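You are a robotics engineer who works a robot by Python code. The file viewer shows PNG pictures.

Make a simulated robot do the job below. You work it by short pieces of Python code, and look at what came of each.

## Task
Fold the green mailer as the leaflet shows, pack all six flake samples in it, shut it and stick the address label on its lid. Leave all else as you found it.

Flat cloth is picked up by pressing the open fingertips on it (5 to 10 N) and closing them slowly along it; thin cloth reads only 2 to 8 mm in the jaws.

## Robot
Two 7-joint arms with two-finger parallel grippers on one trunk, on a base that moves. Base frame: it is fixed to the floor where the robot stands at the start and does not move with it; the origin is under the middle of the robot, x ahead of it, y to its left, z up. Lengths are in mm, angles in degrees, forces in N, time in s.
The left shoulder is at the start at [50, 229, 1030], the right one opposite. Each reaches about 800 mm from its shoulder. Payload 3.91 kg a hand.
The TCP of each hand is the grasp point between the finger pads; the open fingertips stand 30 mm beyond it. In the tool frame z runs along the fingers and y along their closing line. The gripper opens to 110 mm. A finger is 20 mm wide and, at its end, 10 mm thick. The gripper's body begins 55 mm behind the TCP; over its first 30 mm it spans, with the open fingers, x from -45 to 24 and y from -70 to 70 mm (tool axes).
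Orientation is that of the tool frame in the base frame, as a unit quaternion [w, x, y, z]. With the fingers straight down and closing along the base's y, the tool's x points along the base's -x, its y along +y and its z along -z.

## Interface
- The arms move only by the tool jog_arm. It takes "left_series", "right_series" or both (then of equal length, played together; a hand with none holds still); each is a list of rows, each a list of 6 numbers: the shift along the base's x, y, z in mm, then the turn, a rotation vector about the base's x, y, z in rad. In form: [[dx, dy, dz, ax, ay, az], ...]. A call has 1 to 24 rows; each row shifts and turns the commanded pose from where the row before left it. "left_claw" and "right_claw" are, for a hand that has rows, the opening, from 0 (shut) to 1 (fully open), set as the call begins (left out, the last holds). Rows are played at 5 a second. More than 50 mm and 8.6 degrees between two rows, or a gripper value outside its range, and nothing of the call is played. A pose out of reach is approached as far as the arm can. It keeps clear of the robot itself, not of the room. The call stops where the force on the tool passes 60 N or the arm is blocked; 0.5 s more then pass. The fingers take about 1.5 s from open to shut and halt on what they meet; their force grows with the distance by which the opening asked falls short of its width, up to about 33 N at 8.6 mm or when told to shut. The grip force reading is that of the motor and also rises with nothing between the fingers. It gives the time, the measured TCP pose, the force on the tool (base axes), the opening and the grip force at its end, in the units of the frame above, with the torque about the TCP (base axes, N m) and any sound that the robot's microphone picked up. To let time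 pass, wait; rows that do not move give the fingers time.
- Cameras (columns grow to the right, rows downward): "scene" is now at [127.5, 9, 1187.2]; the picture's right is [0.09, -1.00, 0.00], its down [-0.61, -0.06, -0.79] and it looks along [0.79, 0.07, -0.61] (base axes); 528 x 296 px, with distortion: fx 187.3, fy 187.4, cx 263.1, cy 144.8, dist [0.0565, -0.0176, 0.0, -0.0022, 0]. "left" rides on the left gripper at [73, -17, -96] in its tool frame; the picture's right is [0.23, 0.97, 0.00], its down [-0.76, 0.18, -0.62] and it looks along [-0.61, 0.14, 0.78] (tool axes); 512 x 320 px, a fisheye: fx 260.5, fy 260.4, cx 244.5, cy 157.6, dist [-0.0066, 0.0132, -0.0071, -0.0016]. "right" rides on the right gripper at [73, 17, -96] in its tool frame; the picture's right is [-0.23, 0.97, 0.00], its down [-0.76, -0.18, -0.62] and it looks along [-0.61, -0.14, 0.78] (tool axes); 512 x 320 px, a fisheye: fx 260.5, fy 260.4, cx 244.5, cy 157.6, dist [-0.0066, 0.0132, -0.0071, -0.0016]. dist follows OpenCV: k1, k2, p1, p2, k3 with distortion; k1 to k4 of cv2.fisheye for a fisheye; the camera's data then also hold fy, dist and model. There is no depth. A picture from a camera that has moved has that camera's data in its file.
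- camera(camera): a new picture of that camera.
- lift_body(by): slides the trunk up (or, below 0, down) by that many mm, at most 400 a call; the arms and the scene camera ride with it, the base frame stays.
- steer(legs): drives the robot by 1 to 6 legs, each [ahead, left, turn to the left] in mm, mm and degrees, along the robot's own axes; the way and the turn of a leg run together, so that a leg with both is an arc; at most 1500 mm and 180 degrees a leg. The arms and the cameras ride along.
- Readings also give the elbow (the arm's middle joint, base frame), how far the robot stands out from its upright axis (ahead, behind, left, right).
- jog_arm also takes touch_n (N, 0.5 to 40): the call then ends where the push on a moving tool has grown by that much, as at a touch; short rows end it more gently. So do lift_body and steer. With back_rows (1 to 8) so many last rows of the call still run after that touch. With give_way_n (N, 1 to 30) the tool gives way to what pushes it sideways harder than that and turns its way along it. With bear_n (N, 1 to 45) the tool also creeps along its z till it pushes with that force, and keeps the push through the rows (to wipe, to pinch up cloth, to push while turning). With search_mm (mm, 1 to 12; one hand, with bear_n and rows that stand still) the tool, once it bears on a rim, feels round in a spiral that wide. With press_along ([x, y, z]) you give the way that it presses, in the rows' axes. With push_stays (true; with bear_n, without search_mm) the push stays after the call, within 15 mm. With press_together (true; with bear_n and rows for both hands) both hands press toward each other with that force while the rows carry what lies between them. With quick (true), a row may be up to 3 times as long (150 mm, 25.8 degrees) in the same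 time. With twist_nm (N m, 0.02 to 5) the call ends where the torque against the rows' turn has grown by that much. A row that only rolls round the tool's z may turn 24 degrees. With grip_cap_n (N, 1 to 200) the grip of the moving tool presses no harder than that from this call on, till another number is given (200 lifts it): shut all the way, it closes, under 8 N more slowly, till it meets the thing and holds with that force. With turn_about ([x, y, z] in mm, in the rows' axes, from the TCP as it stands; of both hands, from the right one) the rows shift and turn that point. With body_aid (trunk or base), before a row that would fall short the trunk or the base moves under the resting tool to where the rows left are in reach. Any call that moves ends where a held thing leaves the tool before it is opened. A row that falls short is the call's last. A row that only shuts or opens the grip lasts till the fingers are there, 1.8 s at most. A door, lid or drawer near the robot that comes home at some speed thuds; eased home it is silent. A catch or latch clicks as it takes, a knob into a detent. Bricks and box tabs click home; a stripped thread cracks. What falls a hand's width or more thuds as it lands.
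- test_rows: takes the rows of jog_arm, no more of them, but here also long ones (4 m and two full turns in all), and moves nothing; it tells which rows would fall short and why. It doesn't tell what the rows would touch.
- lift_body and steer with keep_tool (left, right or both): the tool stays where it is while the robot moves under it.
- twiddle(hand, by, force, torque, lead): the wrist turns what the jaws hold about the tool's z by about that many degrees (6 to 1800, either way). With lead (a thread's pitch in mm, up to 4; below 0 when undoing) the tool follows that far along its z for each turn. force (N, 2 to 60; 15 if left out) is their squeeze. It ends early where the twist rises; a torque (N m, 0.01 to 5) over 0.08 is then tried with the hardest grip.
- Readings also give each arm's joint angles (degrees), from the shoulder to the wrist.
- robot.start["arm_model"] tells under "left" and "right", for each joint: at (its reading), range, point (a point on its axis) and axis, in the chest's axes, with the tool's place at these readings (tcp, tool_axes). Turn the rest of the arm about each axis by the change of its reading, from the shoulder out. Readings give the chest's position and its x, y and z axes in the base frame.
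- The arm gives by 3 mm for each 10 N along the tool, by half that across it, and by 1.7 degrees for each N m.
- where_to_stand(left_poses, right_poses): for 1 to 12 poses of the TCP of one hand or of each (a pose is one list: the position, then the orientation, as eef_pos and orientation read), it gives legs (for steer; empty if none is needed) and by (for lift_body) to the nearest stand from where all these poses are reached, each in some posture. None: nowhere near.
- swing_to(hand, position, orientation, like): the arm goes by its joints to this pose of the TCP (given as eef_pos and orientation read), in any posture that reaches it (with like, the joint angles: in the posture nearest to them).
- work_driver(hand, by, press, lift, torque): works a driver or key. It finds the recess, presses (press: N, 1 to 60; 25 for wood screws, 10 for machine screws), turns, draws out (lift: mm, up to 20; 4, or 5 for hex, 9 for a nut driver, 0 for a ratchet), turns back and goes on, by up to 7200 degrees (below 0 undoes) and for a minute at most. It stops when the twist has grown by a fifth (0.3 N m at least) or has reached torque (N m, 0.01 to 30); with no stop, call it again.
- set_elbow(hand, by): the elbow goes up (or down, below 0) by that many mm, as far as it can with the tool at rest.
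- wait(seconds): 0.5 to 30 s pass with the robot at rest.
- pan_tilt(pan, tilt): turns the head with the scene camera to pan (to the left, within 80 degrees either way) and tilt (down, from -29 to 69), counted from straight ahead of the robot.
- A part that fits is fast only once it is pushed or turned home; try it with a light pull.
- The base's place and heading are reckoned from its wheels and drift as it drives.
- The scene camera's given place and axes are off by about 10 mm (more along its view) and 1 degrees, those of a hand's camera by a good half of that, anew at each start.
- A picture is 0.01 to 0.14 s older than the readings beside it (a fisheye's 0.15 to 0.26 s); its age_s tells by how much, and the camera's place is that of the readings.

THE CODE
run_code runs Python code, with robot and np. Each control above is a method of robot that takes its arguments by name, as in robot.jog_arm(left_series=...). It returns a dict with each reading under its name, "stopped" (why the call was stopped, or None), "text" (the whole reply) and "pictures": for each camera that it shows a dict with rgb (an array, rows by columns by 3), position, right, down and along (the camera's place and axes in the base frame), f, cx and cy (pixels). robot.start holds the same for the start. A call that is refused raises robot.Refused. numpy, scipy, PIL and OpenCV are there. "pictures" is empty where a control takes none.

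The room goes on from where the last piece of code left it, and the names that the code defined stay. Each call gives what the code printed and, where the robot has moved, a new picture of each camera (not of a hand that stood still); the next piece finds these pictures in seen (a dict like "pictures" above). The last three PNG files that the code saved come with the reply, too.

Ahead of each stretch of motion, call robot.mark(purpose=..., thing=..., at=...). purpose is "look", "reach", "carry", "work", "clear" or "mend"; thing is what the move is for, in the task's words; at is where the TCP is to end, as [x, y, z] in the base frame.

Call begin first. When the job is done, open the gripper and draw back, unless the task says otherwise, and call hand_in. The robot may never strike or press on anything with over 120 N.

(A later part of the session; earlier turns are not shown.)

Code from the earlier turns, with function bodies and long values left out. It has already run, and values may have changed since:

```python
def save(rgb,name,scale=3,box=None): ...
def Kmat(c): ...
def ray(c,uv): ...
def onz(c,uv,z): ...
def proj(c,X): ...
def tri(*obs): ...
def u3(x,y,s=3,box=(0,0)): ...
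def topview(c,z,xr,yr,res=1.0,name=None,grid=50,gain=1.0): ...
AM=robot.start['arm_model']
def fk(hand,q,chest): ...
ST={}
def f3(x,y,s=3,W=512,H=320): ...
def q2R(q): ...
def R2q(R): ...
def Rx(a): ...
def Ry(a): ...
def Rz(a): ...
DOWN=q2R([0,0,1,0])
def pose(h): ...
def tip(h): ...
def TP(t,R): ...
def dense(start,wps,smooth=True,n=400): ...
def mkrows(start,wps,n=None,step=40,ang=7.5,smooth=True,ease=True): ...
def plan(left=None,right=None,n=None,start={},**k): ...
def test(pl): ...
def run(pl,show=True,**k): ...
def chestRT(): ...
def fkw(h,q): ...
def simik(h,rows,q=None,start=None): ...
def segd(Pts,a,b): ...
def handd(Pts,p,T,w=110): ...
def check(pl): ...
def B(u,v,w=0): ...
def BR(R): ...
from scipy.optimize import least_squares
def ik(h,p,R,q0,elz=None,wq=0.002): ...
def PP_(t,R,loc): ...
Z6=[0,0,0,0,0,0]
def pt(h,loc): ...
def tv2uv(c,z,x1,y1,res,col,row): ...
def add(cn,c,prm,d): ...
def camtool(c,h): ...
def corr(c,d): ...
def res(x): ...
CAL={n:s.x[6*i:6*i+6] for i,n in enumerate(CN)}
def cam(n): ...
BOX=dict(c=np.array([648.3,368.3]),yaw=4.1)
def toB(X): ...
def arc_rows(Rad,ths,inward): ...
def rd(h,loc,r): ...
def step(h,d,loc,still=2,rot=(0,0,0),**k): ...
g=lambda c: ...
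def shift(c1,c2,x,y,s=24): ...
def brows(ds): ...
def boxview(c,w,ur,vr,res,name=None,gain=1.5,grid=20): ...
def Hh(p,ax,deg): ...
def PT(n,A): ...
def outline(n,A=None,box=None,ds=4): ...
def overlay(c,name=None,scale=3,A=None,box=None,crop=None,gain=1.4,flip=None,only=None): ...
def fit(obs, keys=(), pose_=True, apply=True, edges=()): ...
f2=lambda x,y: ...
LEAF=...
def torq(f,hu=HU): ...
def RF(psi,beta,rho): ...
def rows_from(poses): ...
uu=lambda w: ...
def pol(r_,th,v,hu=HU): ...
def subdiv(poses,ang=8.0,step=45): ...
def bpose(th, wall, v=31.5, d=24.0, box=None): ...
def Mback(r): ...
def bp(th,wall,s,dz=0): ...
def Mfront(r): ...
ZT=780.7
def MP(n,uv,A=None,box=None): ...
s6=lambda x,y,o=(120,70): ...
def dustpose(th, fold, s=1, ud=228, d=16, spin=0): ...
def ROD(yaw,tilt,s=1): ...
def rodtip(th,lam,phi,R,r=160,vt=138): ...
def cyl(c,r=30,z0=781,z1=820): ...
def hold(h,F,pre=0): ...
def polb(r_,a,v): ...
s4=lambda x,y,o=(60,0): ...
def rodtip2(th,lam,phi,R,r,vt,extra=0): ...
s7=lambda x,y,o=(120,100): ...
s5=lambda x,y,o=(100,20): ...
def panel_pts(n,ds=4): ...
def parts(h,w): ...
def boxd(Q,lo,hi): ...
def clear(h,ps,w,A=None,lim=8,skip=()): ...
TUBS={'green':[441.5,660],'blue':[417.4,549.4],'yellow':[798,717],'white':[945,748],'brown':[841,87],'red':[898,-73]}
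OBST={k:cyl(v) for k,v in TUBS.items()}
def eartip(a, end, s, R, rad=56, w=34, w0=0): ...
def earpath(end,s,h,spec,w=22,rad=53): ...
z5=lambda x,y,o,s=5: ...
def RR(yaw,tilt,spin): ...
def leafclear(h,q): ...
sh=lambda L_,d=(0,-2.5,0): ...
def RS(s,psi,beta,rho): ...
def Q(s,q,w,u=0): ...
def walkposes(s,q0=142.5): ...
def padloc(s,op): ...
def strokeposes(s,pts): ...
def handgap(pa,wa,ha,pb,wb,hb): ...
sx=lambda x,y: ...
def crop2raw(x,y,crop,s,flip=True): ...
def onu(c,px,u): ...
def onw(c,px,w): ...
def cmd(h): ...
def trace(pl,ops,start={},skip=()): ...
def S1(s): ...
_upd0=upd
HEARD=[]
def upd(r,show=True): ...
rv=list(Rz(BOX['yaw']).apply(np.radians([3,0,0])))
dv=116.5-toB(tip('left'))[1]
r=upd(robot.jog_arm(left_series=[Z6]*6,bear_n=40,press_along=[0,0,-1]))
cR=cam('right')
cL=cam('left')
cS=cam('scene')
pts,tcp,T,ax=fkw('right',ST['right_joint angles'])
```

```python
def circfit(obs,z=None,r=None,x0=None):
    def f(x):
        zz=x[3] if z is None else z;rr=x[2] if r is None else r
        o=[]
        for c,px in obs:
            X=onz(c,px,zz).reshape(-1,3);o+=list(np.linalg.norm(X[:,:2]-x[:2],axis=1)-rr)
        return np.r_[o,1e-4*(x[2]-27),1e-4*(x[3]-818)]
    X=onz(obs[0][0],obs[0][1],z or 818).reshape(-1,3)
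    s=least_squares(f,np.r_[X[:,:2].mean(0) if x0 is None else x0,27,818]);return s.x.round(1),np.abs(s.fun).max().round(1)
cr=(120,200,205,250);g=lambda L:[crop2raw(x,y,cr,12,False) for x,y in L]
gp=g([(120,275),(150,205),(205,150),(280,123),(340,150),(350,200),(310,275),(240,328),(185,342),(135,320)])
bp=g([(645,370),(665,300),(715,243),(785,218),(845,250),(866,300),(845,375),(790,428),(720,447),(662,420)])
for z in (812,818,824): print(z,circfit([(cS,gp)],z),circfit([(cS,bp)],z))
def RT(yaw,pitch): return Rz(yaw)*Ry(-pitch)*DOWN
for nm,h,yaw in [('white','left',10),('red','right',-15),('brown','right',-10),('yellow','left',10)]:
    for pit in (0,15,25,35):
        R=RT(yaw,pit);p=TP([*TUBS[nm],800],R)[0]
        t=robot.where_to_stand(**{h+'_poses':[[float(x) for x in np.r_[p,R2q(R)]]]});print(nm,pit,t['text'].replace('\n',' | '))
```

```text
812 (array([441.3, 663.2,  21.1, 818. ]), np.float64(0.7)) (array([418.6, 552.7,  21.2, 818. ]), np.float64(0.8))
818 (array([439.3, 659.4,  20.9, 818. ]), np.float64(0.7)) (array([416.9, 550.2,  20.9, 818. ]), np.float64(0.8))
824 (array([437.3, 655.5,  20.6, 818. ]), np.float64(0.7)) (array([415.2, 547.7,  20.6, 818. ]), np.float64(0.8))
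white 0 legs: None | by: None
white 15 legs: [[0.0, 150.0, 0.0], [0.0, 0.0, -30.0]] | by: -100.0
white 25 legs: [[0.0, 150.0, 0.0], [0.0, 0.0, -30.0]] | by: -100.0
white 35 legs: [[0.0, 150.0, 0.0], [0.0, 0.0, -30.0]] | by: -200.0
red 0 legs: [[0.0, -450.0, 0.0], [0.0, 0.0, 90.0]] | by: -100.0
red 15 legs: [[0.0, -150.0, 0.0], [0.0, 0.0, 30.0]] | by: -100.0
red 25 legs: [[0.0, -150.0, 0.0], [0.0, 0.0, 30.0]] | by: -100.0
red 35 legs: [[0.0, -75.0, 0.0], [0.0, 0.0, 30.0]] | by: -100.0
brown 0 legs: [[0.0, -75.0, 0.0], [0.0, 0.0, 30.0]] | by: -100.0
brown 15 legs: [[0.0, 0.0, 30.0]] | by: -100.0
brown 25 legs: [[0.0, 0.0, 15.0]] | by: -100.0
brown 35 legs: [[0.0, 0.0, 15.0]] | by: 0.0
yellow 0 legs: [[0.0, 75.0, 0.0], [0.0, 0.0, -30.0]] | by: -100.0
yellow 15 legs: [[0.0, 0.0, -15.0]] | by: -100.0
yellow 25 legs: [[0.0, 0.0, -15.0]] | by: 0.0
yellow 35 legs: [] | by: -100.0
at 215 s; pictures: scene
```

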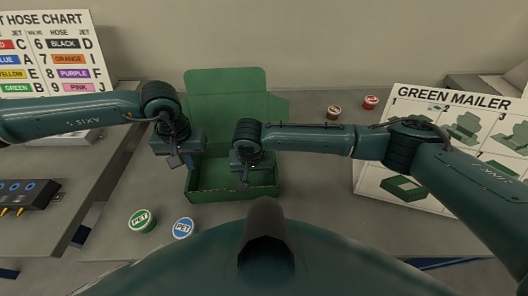

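```python
TUBS['green']=[439.5,659.5];TUBS['blue']=[417,550]
def armclear(h,base,cz,p,R,sw):
    s=1 if h=='left' else -1
    S=np.r_[base[:2],cz]+Rz(base[2]).apply([47,s*229-2,0]);Wr=p-R.apply([0,0,190]);d=np.linalg.norm(Wr-S)
    if d>606: return None
    a=(311**2-301**2+d*d)/(2*d);rr=np.sqrt(max(311**2-a*a,0));e=(Wr-S)/d
    o=np.cross([0,0,1],e)*s;o/=np.linalg.norm(o);up=np.cross(e,o)*s
    E=S+a*e+rr*(np.cos(np.radians(sw))*o+np.sin(np.radians(sw))*up)
    Qq=R.inv().apply(LEAF-p)
    return round(d),round(min(segd(LEAF,S,E)-58,segd(LEAF,E,E*.6+Wr*.4)-50,segd(LEAF,E,Wr)-42)),round(min(boxd(Qq,*b).min() for b in parts(h,70).values())),E.round(0)
for nm in ('red','brown'):
  res=[]
  for bx in (170,200):
    for by in range(60,460,50):
      for hd in (0,15,30,45):
        for cz in (1160,1220,1280):
          for pit in (0,10,20,30):
            S=np.array([bx,by])+Rz(hd).apply([47,-231,0])[:2];yaw=np.degrees(np.arctan2(*(np.array(TUBS[nm])-S)[::-1]))
            R=RT(yaw,pit);p=TP([*TUBS[nm],803],R)[0]
            for sw in (0,30,60):
                a=armclear('right',(bx,by,hd),cz,p,R,sw)
                if a and a[0]<598 and a[1]>15: res.append((bx,by,hd,cz,pit,sw,round(yaw))+a)
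  print(nm,len(res))
  res.sort(key=lambda x:(x[2],-x[8]))
  for hd in (0,15,30,45):
      for x in [x for x in res if x[2]==hd][:6]: print('  ',x)
```

```text
red 758
   (200, 60, 0, 1160, 30, 60, 9, 573, 21, 89, array([ 558., -179., 1164.]))
   (200, 110, 0, 1160, 30, 60, 4, 568, 20, 87, array([ 556., -156., 1170.]))
   (200, 110, 0, 1220, 30, 60, 4, 588, 19, 87, array([ 554., -141., 1172.]))
   (200, 60, 0, 1220, 30, 60, 9, 593, 18, 89, array([ 553., -163., 1165.]))
   (200, 160, 0, 1220, 30, 60, 0, 586, 17, 86, array([ 551., -116., 1175.]))
   (200, 160, 0, 1160, 30, 60, 0, 566, 16, 86, array([ 552., -130., 1171.]))
   (200, 60, 15, 1220, 20, 60, 7, 563, 75, 119, array([ 615., -170., 1209.]))
   (200, 60, 15, 1160, 20, 60, 7, 544, 72, 119, array([ 612., -181., 1200.]))
   (200, 110, 15, 1220, 20, 60, 3, 559, 72, 119, array([ 612., -149., 1213.]))
   (200, 60, 15, 1280, 20, 60, 7, 588, 69, 119, array([ 608., -154., 1207.]))
   (200, 110, 15, 1160, 20, 60, 3, 540, 68, 119, array([ 608., -159., 1203.]))
   (200, 110, 15, 1280, 20, 60, 3, 584, 68, 119, array([ 607., -132., 1212.]))
   (200, 60, 30, 1220, 10, 60, 5, 544, 116, 148, array([ 664., -162., 1231.]))
   (200, 60, 30, 1280, 10, 60, 5, 568, 115, 148, array([ 662., -149., 1235.]))
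   (200, 110, 30, 1220, 10, 60, -1, 542, 111, 148, array([ 658., -141., 1232.]))
   (200, 110, 30, 1280, 10, 60, -1, 567, 111, 148, array([ 658., -128., 1236.]))
   (200, 60, 30, 1280, 20, 60, 5, 541, 110, 119, array([ 662., -164., 1250.]))
   (200, 60, 30, 1220, 20, 60, 5, 513, 109, 119, array([ 661., -176., 1244.]))
   (200, 60, 45, 1280, 0, 60, 0, 563, 144, 165, array([ 699., -132., 1241.]))
   (200, 60, 45, 1280, 10, 60, 0, 531, 141, 148, array([ 697., -148., 1262.]))
   (200, 60, 45, 1220, 10, 60, 0, 505, 138, 148, array([ 693., -158., 1255.]))
   (200, 110, 45, 1280, 0, 60, -6, 566, 137, 166, array([ 692., -110., 1239.]))
   (200, 110, 45, 1280, 10, 60, -6, 534, 133, 149, array([ 688., -126., 1260.]))
   (200, 60, 45, 1220, 0, 60, 0, 539, 131, 165, array([ 698., -144., 1236.]))
brown 877
   (200, 410, 0, 1220, 10, 60, -9, 597, 23, 82, array([ 544.,   99., 1172.]))
   (200, 360, 0, 1220, 10, 60, -4, 592, 20, 85, array([ 550.,   69., 1181.]))
   (200, 310, 0, 1220, 10, 60, 1, 591, 18, 82, array([ 554.,   43., 1183.]))
   (200, 410, 0, 1160, 10, 60, -9, 580, 18, 82, array([ 543.,   84., 1170.]))
   (200, 260, 0, 1160, 10, 60, 6, 576, 16, 81, array([ 557.,    7., 1175.]))
   (200, 260, 0, 1220, 10, 60, 6, 593, 16, 81, array([ 555.,   22., 1179.]))
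   (200, 260, 15, 1220, 0, 60, 4, 572, 53, 98, array([ 614.,   16., 1208.]))
   (200, 160, 15, 1220, 10, 60, 14, 553, 52, 79, array([ 616.,  -39., 1224.]))
   (200, 210, 15, 1220, 0, 60, 9, 578, 51, 98, array([ 6.160e+02, -1.000e+00,  1.202e+03]))
   (200, 210, 15, 1220, 10, 60, 9, 543, 51, 81, array([ 615.,  -22., 1231.]))
   (200, 310, 15, 1220, 0, 60, -1, 571, 51, 100, array([ 610.,   37., 1209.]))
   (200, 110, 15, 1220, 10, 60, 19, 566, 50, 76, array([ 613.,  -55., 1212.]))
   (200, 210, 30, 1280, 0, 60, 6, 551, 89, 98, array([6.640e+02, 1.000e+00, 1.251e+03]))
   (200, 160, 30, 1220, 0, 60, 12, 533, 88, 97, array([ 666.,  -27., 1240.]))
   (200, 160, 30, 1280, 0, 60, 12, 558, 88, 97, array([ 665.,  -15., 1245.]))
   (200, 210, 30, 1220, 0, 60, 6, 526, 87, 98, array([ 663.,  -11., 1245.]))
   (200, 260, 30, 1280, 0, 60, 0, 549, 87, 99, array([ 659.,   18., 1253.]))
   (200, 110, 30, 1220, 0, 60, 18, 545, 86, 95, array([ 666.,  -41., 1232.]))
   (200, 110, 45, 1280, 0, 60, 14, 524, 107, 97, array([ 707.,  -26., 1268.]))
   (200, 160, 45, 1280, 0, 60, 7, 517, 107, 98, array([ 704.,  -13., 1272.]))
   (200, 60, 45, 1280, 0, 60, 19, 537, 106, 94, array([ 705.,  -39., 1260.]))
   (200, 110, 45, 1220, 0, 60, 14, 498, 106, 97, array([ 704.,  -37., 1261.]))
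   (200, 60, 45, 1220, 0, 60, 19, 511, 105, 94, array([ 705.,  -50., 1254.]))
   (200, 210, 45, 1280, 0, 60, 1, 513, 105, 99, array([6.970e+02, 1.000e+00, 1.273e+03]))
at 215 s; pictures: none, as the robot has not moved
```

```python
def cmd(h):
    p,R=pose(h);f=np.array(ST[h+'_force'],float)
    return (p-np.r_[0.45*f[:2],0.5*f[2]],R)
for k in ('green','blue'): OBST[k]=cyl(TUBS[k],28)
Rp=RT(3.2,12)
gx=np.array([*TUBS['green'],0.])
L=[TP(B(0,117,86),pose('left')[1]),TP(B(-40,150,100),RT(3.2,5)),TP(gx+[4,-8,875],Rp),TP(gx+[2,0,850],Rp)]
R_=[TP(B(-2,-54,50),pose('right')[1]),TP(B(0,-62,95),RT(0,9)),TP(B(5,-130,125),RT(-15,12)),TP(B(25,-210,135),RT(-32,15))]
st={'left':cmd('left'),'right':cmd('right')}
pl=plan(left=L,right=R_,start=st,step=32)
trace(pl,{'left':lambda i:min(76,14.7*(i+1)),'right':lambda i:min(76,59+14.7*(i+1))},st)
check(pl)
```

```text
0  l [  3. 114.  62.] ['tip+/ebL:5', 'tip+/outL:-1', 'tip+/strL:-1', 'tip+/inL:6', 'tip-/efL:8', 'tip-/strL:6', 'tip-/inL:5'] r [ -3. -52.   7.] ['tip+/base:2', 'tip+/table:5', 'tip-/base:2', 'tip-/table:5', 'fin-/inR:8'] 20
1  l [ -0. 117.  86.] [] r [ -2. -53.  36.] ['fin-/strR:6', 'fin-/inR:6'] 24
2  l [-16. 131.  96.] [] r [ -2. -55.  64.] [] 42
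3  l [-35. 146. 100.] [] r [ -0. -61.  93.] [] 64
4  l [-54. 161. 100.] [] r [  2. -82. 111.] [] 96
5  l [-74. 176.  99.] [] r [   3. -110.  120.] [] 140
6  l [-94. 191.  98.] [] r [   6. -139.  127.] [] 174
7  l [-112.  207.   96.] [] r [  12. -167.  132.] [] 207
8  l [-119.  221.   82.] [] r [  20. -196.  135.] [] 243
9  l [-120.  224.   69.] [] r [  25. -210.  135.] [] 258
left q_end [  76.   93.  -98.  144. -120.   72. -116.] maxerr 0.145 elbow [ 220.  895. 1156.] leaflet clear (arm,hand) [451 402]
right q_end [  75.   32.  -76.  111.   65. -104.  106.] maxerr 0.001 elbow [ 476.  -21. 1092.] leaflet clear (arm,hand) [ 85 116]
10 rows: left hand would fall short: row 8, 9 (row 8: joint 4 at its end (1 is at the shoulder); short by 26.0 mm and 2.0 degrees; the last pose is in reach with the trunk moved by 50.0 mm; with body_aid the robot looks for a place from which the rows are in reach)
at 215 s; pictures: scene
```

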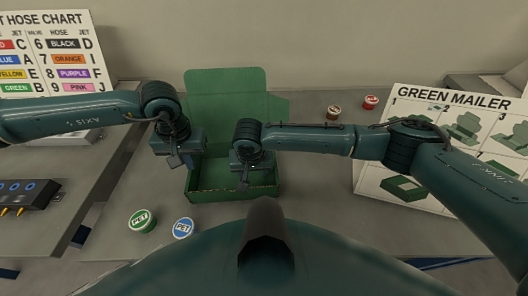

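```python
cS=cam('scene');overlay(cS,'s.png',7,crop=(0,0,200,200),only=[])
print(onz(cS,u3(360,330),827),onz(cS,u3(420,243),827),onz(cS,u3(485,243),827),onz(cS,u3(180,775),827))
```

```text
[831.81675    882.27279095 827.        ] [1020.4062155  884.7189009  827.       ] [1020.8758657   794.13831643  827.        ] [359.64672569 784.46575305 827.        ]
at 215 s; pictures: s.png
```

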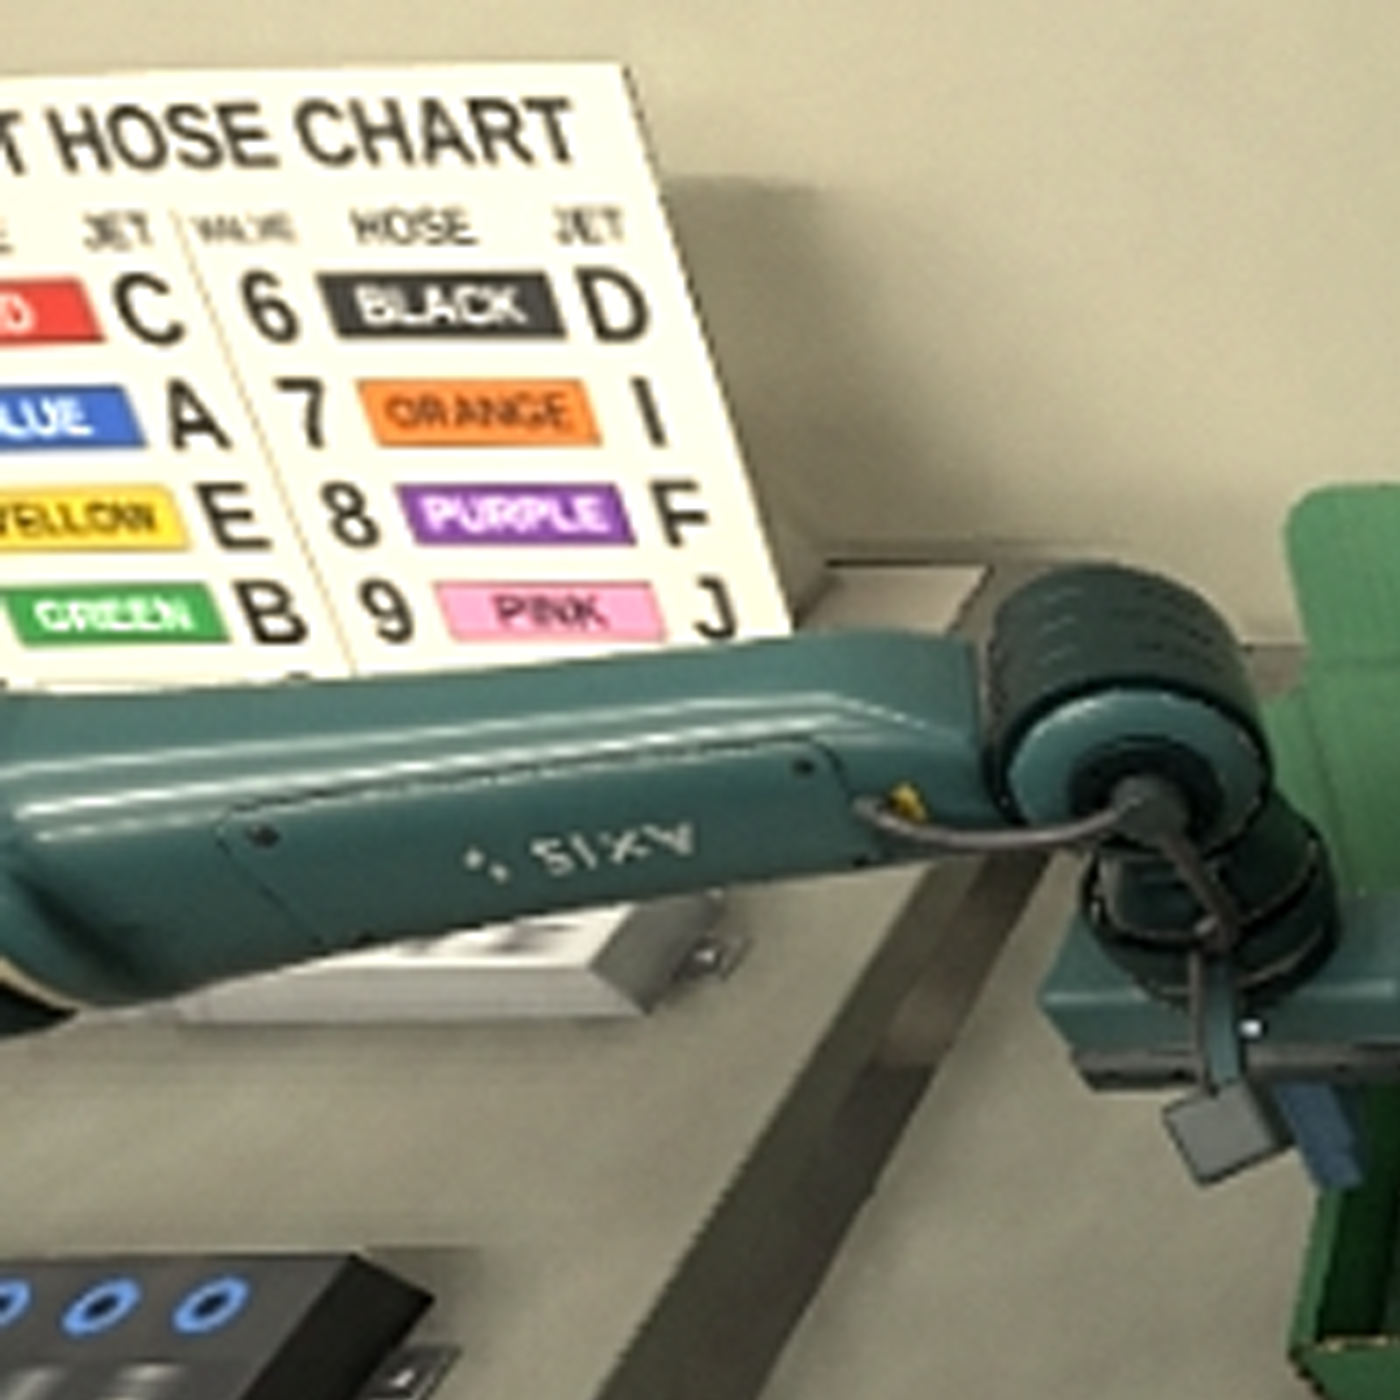

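```python
OBST['chart']=np.array([[832+0.36*(z-827),y,z] for y in range(880,1000,10) for z in range(827,1150,10)],float)
OBST['nbr']=np.array([[x,y,z] for x in range(360,1020,6) for y,z in [(790,828),(790,810),(790,795),(805,828),(830,828),(860,828)]],float)
L=[TP(B(0,117,86),pose('left')[1]),TP(B(0,180,105),RT(5,6)),TP([600,710,895],RT(8,11)),TP([680,728,890],RT(10,14))]
R_=[TP(B(-2,-54,50),pose('right')[1]),TP(B(-2,-62,95),RT(2,9)),TP(B(-12,-130,125),RT(0,10)),TP([545,190,920],RT(-3,10))]
st={'left':cmd('left'),'right':cmd('right')}
pl=plan(left=L,right=R_,start=st,step=36)
trace(pl,{'left':lambda i:min(72,14.7*(i+1)),'right':59},st)
check(pl)
pe=R_[-1][0]
rel=Rz(0.65).apply(pe-[168.8,360.7,0])
for f in np.linspace(0,1,5):
    hd=-0.65-29.35*f;p=Rz(hd).apply(rel)+[168.8,360.7+90*f,0];print(p.round(0),clear('right',(p,Rz(hd+.65)*R_[-1][1]),59,lim=60))
for f in np.linspace(0,1,5):
    hd=-30+60*f;p=Rz(hd).apply(rel)+[168.8,450-150*f,0];print(p.round(0),clear('right',(p,Rz(hd+.65)*R_[-1][1]),59,lim=60))
```

```text
0  l [  2. 114.  65.] ['tip+/ebL:7', 'tip+/outL:-0', 'tip+/strL:-0', 'tip+/inL:6', 'tip-/strL:5', 'tip-/inL:5'] r [ -3. -52.   9.] ['tip+/base:4', 'tip+/table:8', 'tip-/base:4', 'tip-/table:8'] 20
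1  l [ -1. 124.  92.] [] r [ -2. -54.  43.] [] 33
2  l [ -1. 154. 101.] [] r [ -2. -57.  77.] [] 67
3  l [  0. 184. 106.] [] r [ -3. -73. 105.] [] 114
4  l [  8. 215. 110.] [] r [  -8. -104.  118.] [] 175
5  l [ 22. 244. 113.] [] r [ -13. -136.  126.] [] 236
6  l [ 44. 267. 114.] [] r [ -20. -169.  132.] [] 292
7  l [ 75. 276. 113.] [] r [ -28. -202.  137.] [] 336
8  l [106. 279. 111.] [] r [ -38. -234.  139.] [] 377
9  l [122. 279. 109.] [] r [ -43. -250.  139.] [] 396
left q_end [  85.   66.  -90.   97. -102.   75. -137.] maxerr 0.001 elbow [ 359.  859. 1147.] leaflet clear (arm,hand) [452 403]
right q_end [ 72.  48. -73. 128.  73. -98.  78.] maxerr 0.0 elbow [ 422.  -93. 1097.] leaflet clear (arm,hand) [85 79]
10 rows: every row is in reach
[540. 190. 950.] []
[515. 167. 950.] []
[485. 147. 950.] []
[449. 131. 950.] []
[409. 120. 950.] []
[409. 120. 950.] []
[486. 155. 950.] []
[542. 209. 950.] []
[572. 273. 950.] []
[575. 343. 950.] []
at 215 s; pictures: scene
```

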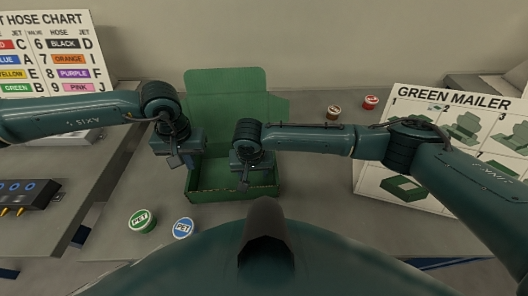

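```python
robot.mark(purpose='reach',thing='yellow flake sample',at=[798.,717.,832.])
r=run({k:v[:2] for k,v in pl.items()},show=False)
r=run({k:v[2:] for k,v in pl.items()},left_claw=72/110)
cL=cam('left');overlay(cL,'l.png',3,only=[]);cLy0=cL
cS=cam('scene');overlay(cS,'s.png',3);cS_tray=cS
def leg(x,y,hd):
    b=ST['robot x, y, heading'];th=hd-b[2];d=Rz(-b[2]-th/2).apply([x-b[0],y-b[1],0])/np.sinc(th/360)
    return [float(d[0]),float(d[1]),float(th)]
print(leg(170,450,-30))
```

```text
t 218.8 stopped None
  left [669.4, 727.2, 920.0] [0.116, -0.086, 0.99, 0.009] F [0.0, -0.1, -0.4] w 71.7 g 0.0 q [84.1, 66.5, -91.5, 98.2, -102.7, 73.8, -135.7] el [361.7, 862.4, 1140.3]
  right [539.0, 188.7, 951.0] [0.078, 0.025, 0.997, -0.002] F [0.3, -0.1, 0.6] w 59.1 g 0.0 q [70.8, 48.7, -72.6, 128.5, 72.8, -98.2, 78.0] el [423.2, -92.0, 1089.5]
  base [168.8, 360.7, -0.6] chest [167.2, 358.7, 1156.8]
  >> left joints allow a turn about the tool's z of: [30.0, -310.0]
  >> right joints allow a turn about the tool's z of: [100.0, -250.0]
[-22.654111400176475, 87.40740282417372, -29.4]
at 219 s; pictures: scene, right, left, l.png, s.png
```

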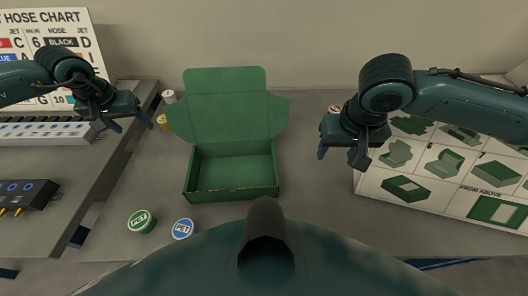

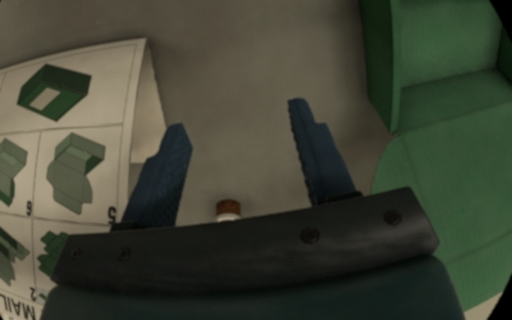

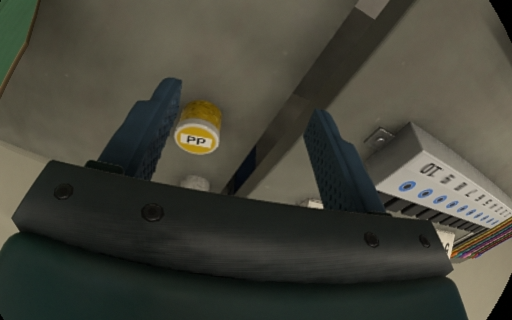

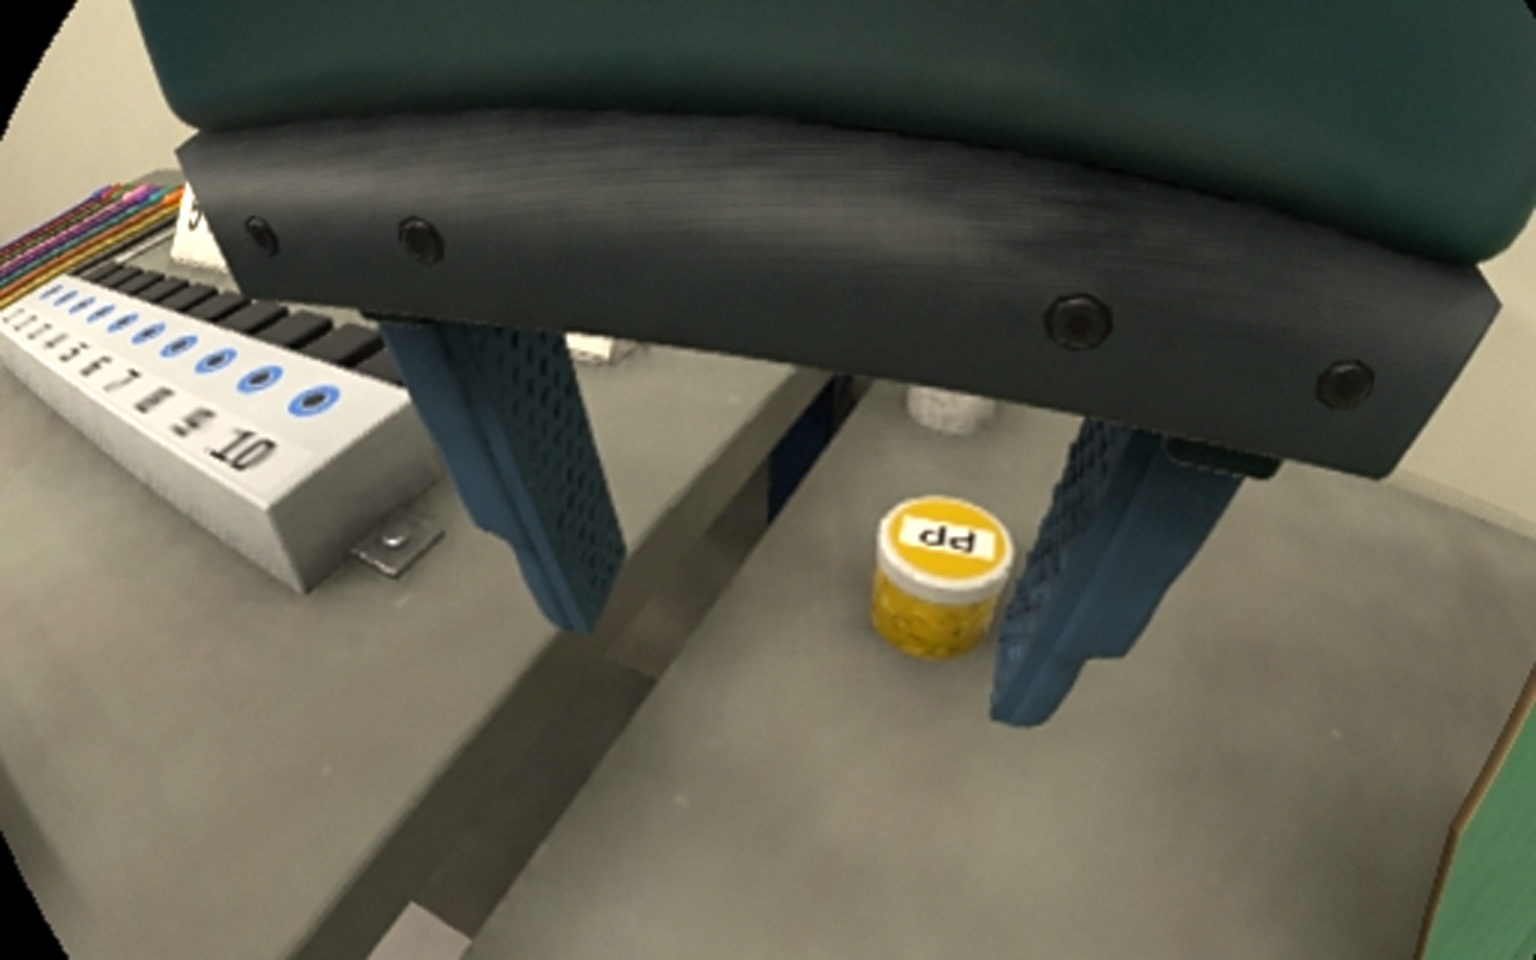

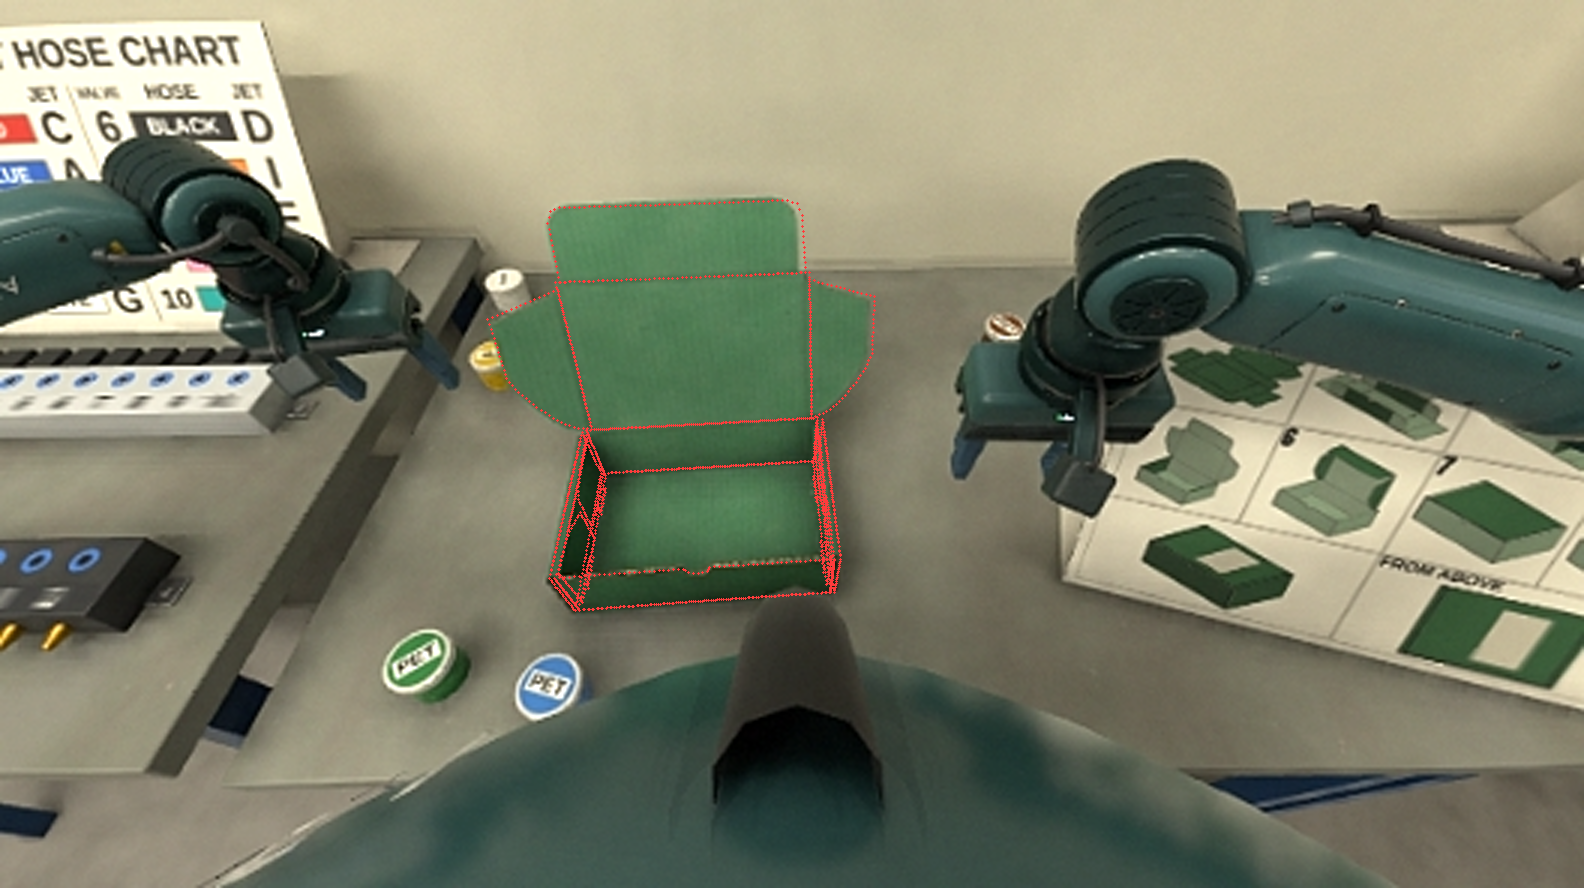

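```python
r=upd(robot.steer(legs=[leg(170,450,-30)],keep_tool='left'))
cL=cam('left');overlay(cL,'l.png',3,only=['dustL']);cLy1=cL
cS=cam('scene');overlay(cS,'s.png',3)
```

```text
t 223.4 stopped None
  left [665.1, 730.1, 920.6] [0.12, -0.087, 0.989, 0.011] F [-0.7, 0.0, 0.5] w 71.7 g 0.0 q [77.6, 108.2, -90.8, 125.2, -106.4, 70.3, -119.6] el [405.9, 921.3, 1171.4]
  right [409.4, 118.9, 949.9] [0.075, 0.274, 0.958, -0.024] F [0.3, -0.4, 0.2] w 59.1 g 0.0 q [70.8, 48.7, -72.7, 128.5, 72.8, -98.2, 78.1] el [171.4, -69.2, 1088.2]
  base [167.3, 446.6, -29.7] chest [166.6, 450.1, 1156.3]
at 223 s; pictures: scene, right, left, l.png, s.png
```

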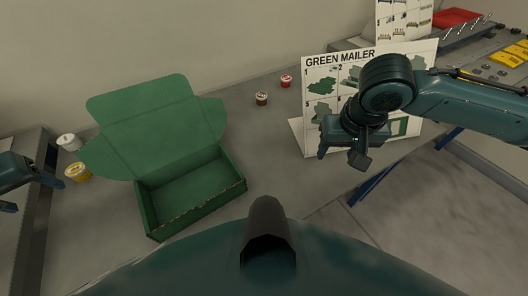

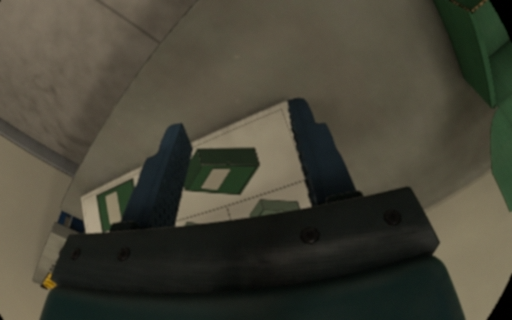

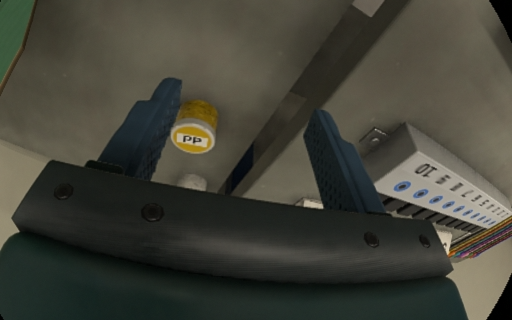

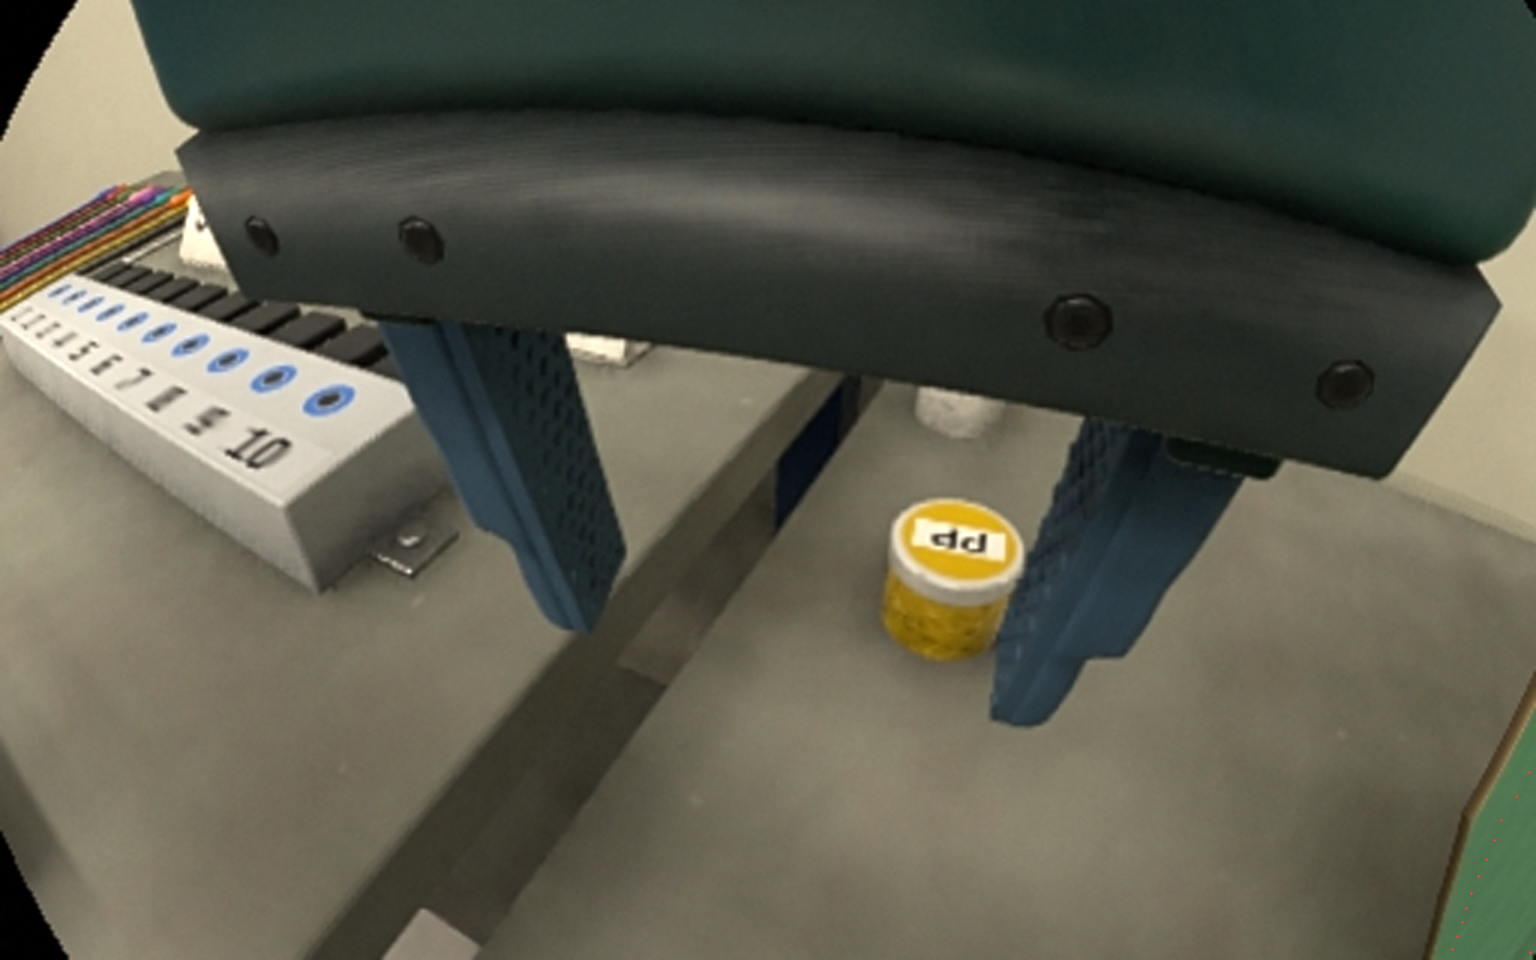

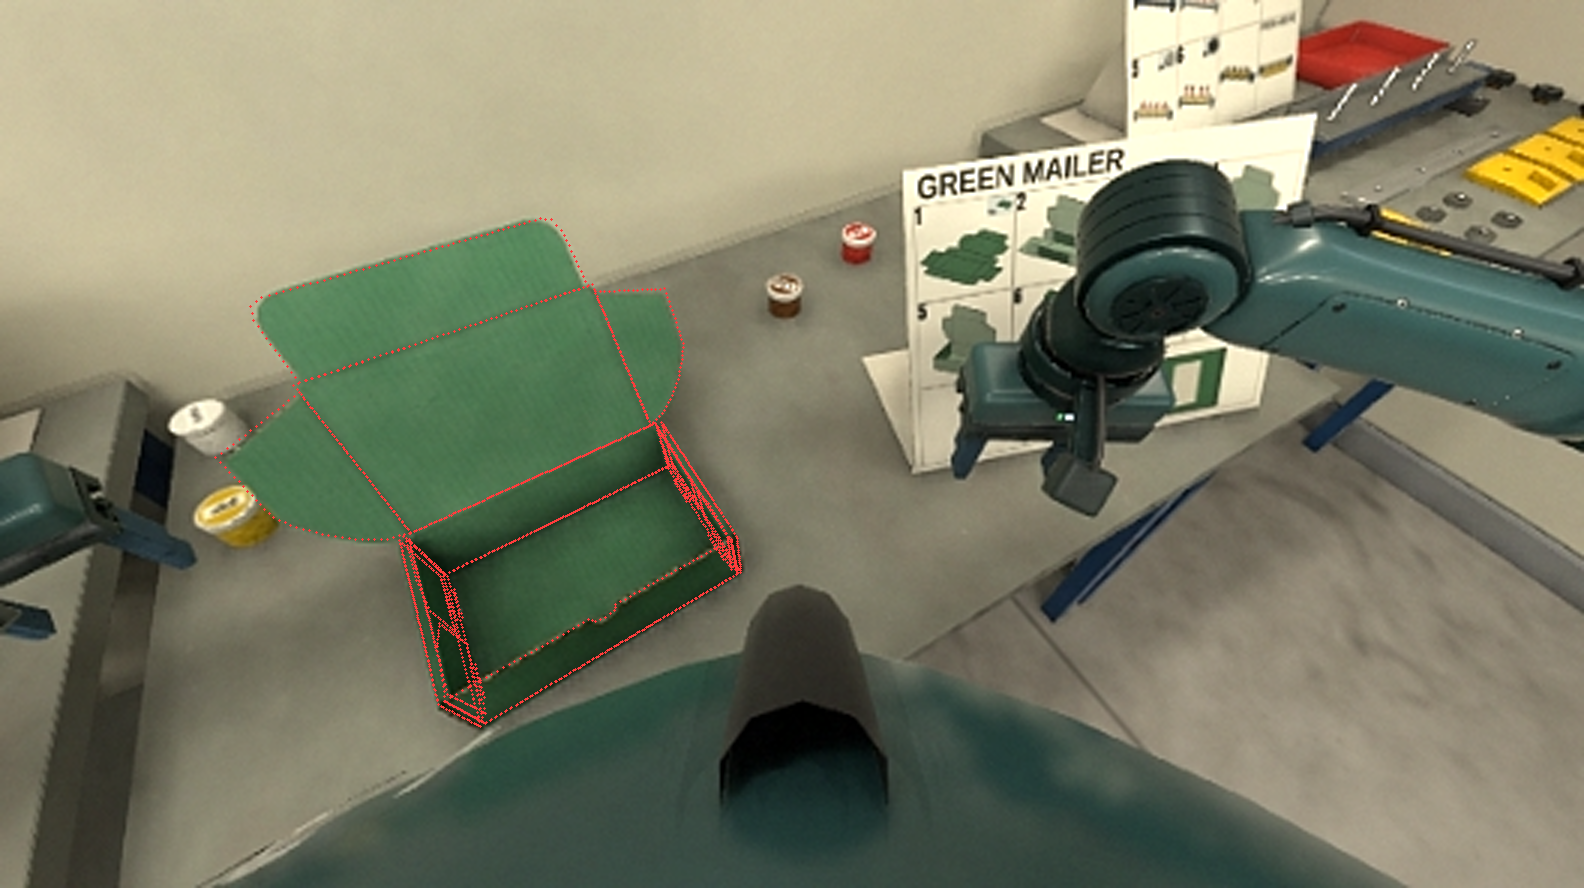

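```python
overlay(cL,'l.png',12,crop=(280,155,355,230),only=[])
overlay(cS,'s.png',14,crop=(45,125,105,190),only=[])
```

```text
at 223 s; pictures: l.png, s.png
```

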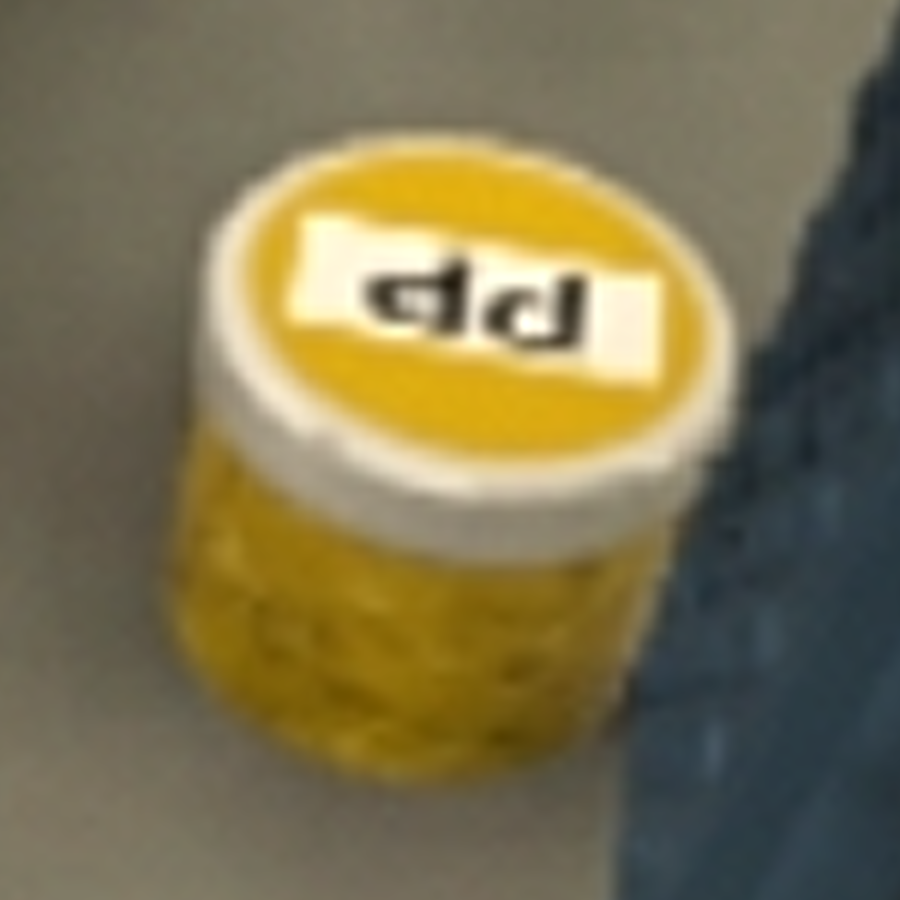

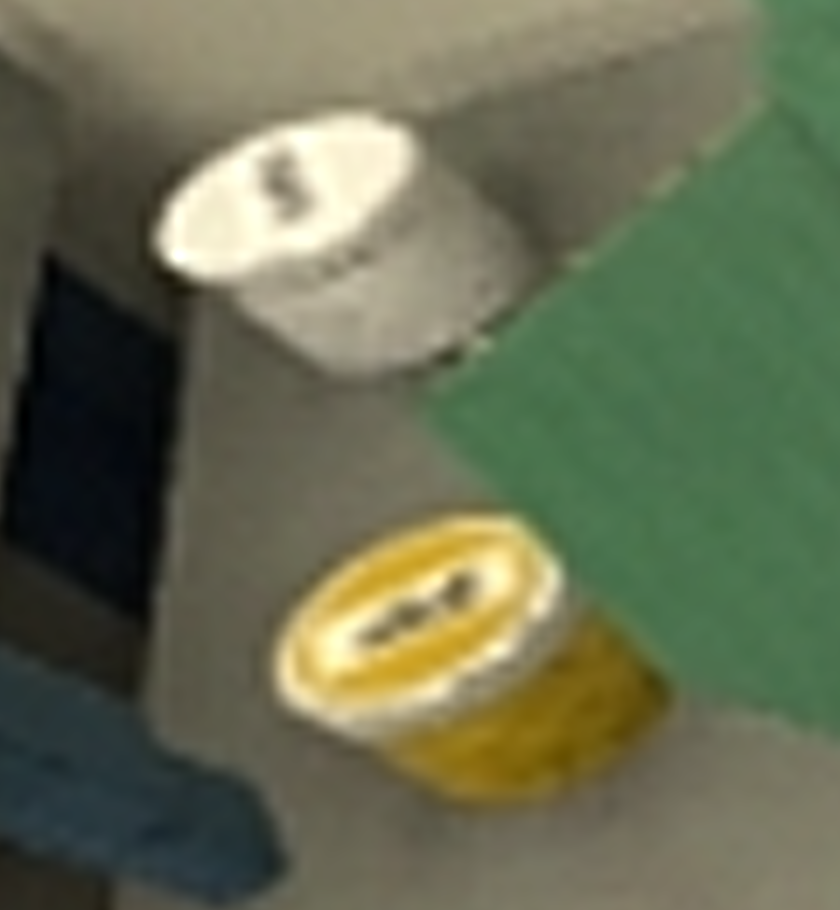

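```python
cr=(280,155,355,230);g=lambda L:[crop2raw(x,y,cr,12) for x,y in L]
disc=g([(245,265),(280,200),(350,158),(440,148),(550,170),(650,230),(707,320),(690,400),(620,448),(520,462),(400,438),(290,360)])
rim=g([(203,265),(240,195),(330,143),(440,128),(560,152),(670,220),(735,320)])
bot=g([(170,600),(195,670),(270,740),(360,778),(450,785),(550,755)])
lidlow=g([(230,455),(320,520),(420,558),(520,565),(620,545)])
print('bottom',circfit([(cL,bot)],ZT))
for z in (816,820,824,828): print(z,circfit([(cL,disc)],z),circfit([(cL,rim)],z),circfit([(cL,lidlow)],z-9))
cr=(45,125,105,190);g=lambda L:[crop2raw(x,y,cr,14,False) for x,y in L]
yS=g([(275,670),(320,595),(400,535),(490,512),(545,540),(560,580),(510,635),(430,695),(340,722),(290,705)])
wS=g([(157,235),(200,175),(280,125),(360,112),(415,145),(395,195),(310,250),(215,280),(170,262)])
wb=g([(330,368),(380,375),(450,350),(520,290),(528,255)])
print(circfit([(cL,rim),(cS,yS)]))
for z in (816,820,824,828): print(z,circfit([(cS,yS)],z),circfit([(cS,wS)],z))
print(circfit([(cS,wb)],ZT,24))
```

```text
bottom (array([796.9, 719.6,  22.2, 818. ]), np.float64(0.1))
816 (array([803.2, 719.7,  21.4, 818. ]), np.float64(0.6)) (array([802.7, 720.1,  24.6, 818. ]), np.float64(0.3)) (array([803.6, 720.5,  25.8, 818. ]), np.float64(0.2))
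820 (array([798.3, 719.2,  20.9, 818. ]), np.float64(0.6)) (array([797.9, 719.7,  24.1, 818. ]), np.float64(0.3)) (array([799. , 720. ,  25.3, 818. ]), np.float64(0.2))
824 (array([793.5, 718.8,  20.5, 818. ]), np.float64(0.5)) (array([793.1, 719.2,  23.6, 818. ]), np.float64(0.3)) (array([794.4, 719.6,  24.8, 818. ]), np.float64(0.1))
828 (array([788.7, 718.3,  20. , 818. ]), np.float64(0.5)) (array([788.3, 718.7,  23. , 818. ]), np.float64(0.3)) (array([789.8, 719.1,  24.2, 818. ]), np.float64(0.1))
(array([803.2, 719.5,  25.4, 812.8]), np.float64(4.8))
816 (array([797.4, 716.6,  23.8, 818. ]), np.float64(1.7)) (array([945.3, 745.5,  24.5, 818. ]), np.float64(1.7))
820 (array([792.9, 713.8,  23.6, 818. ]), np.float64(1.7)) (array([939.6, 742.5,  24.3, 818. ]), np.float64(1.6))
824 (array([788.5, 711. ,  23.4, 818. ]), np.float64(1.7)) (array([933.8, 739.5,  24.1, 818. ]), np.float64(1.6))
828 (array([784. , 708.3,  23.2, 818. ]), np.float64(1.7)) (array([928.1, 736.5,  23.9, 818. ]), np.float64(1.6))
(array([941.8, 745. ,  27. , 818. ]), np.float64(1.8))
at 223 s; pictures: none, as the robot has not moved
```

```python
TUBS['yellow']=[797,719.6];TUBS['white']=[941,744.5]
for k in ('yellow','white'): OBST[k]=cyl(TUBS[k],25,z1=821)
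GL=np.array([0,0,16.])   # pad point that meets the lid's rim
def grasp(nm,R,dz=0,back=0): return PP_(np.r_[TUBS[nm],816.5+dz]-R.apply([0,0,back]),R,GL)
Ry_=RT(8,12)
L=[grasp('yellow',Ry_,dz=18,back=35),grasp('yellow',Ry_,back=12),grasp('yellow',Ry_)]
pl=plan(left=L,step=30)
trace(pl,{'left':72})
t_=check(pl)
robot.mark(purpose='reach',thing='yellow flake sample',at=[float(x) for x in L[-1][0]])
if 'every row' in t_['text']: r=run(pl)
cL=cam('left');overlay(cL,'l.png',3,only=[]);cLy2=cL
```

```text
0  l [128. 281. 111.] [] 484
1  l [154. 276. 109.] [] 490
2  l [179. 272. 105.] [] 498
3  l [204. 268.  98.] [] 508
4  l [227. 265.  85.] [] 518
5  l [236. 264.  61.] [] 523
6  l [239. 264.  35.] [] 526
7  l [242. 264.  22.] [] 528
left q_end [  72.   83.  -95.   90. -102.   59. -131.] maxerr 0.001 elbow [ 522.  863. 1137.] leaflet clear (arm,hand) [596 580]
8 rows: every row is in reach
t 225.4 stopped None
  left [795.1, 718.1, 833.8] [0.104, -0.07, 0.992, 0.008] F [-1.0, 0.2, 1.3] w 71.7 g 0.1 q [69.1, 82.8, -91.7, 89.3, -102.4, 59.4, -130.9] el [522.5, 862.5, 1135.4]
  right [409.4, 118.7, 949.8] [0.075, 0.274, 0.958, -0.024] F [0.0, -0.4, 1.8] w 59.1 g 0.1 q [70.8, 48.7, -72.7, 128.5, 72.8, -98.2, 78.1] el [171.4, -69.2, 1088.2]
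  base [167.4, 446.6, -29.7] chest [166.6, 449.8, 1156.3]
  >> left joints allow a turn about the tool's z of: [40.0, -300.0]
at 225 s; pictures: scene, left, l.png
```

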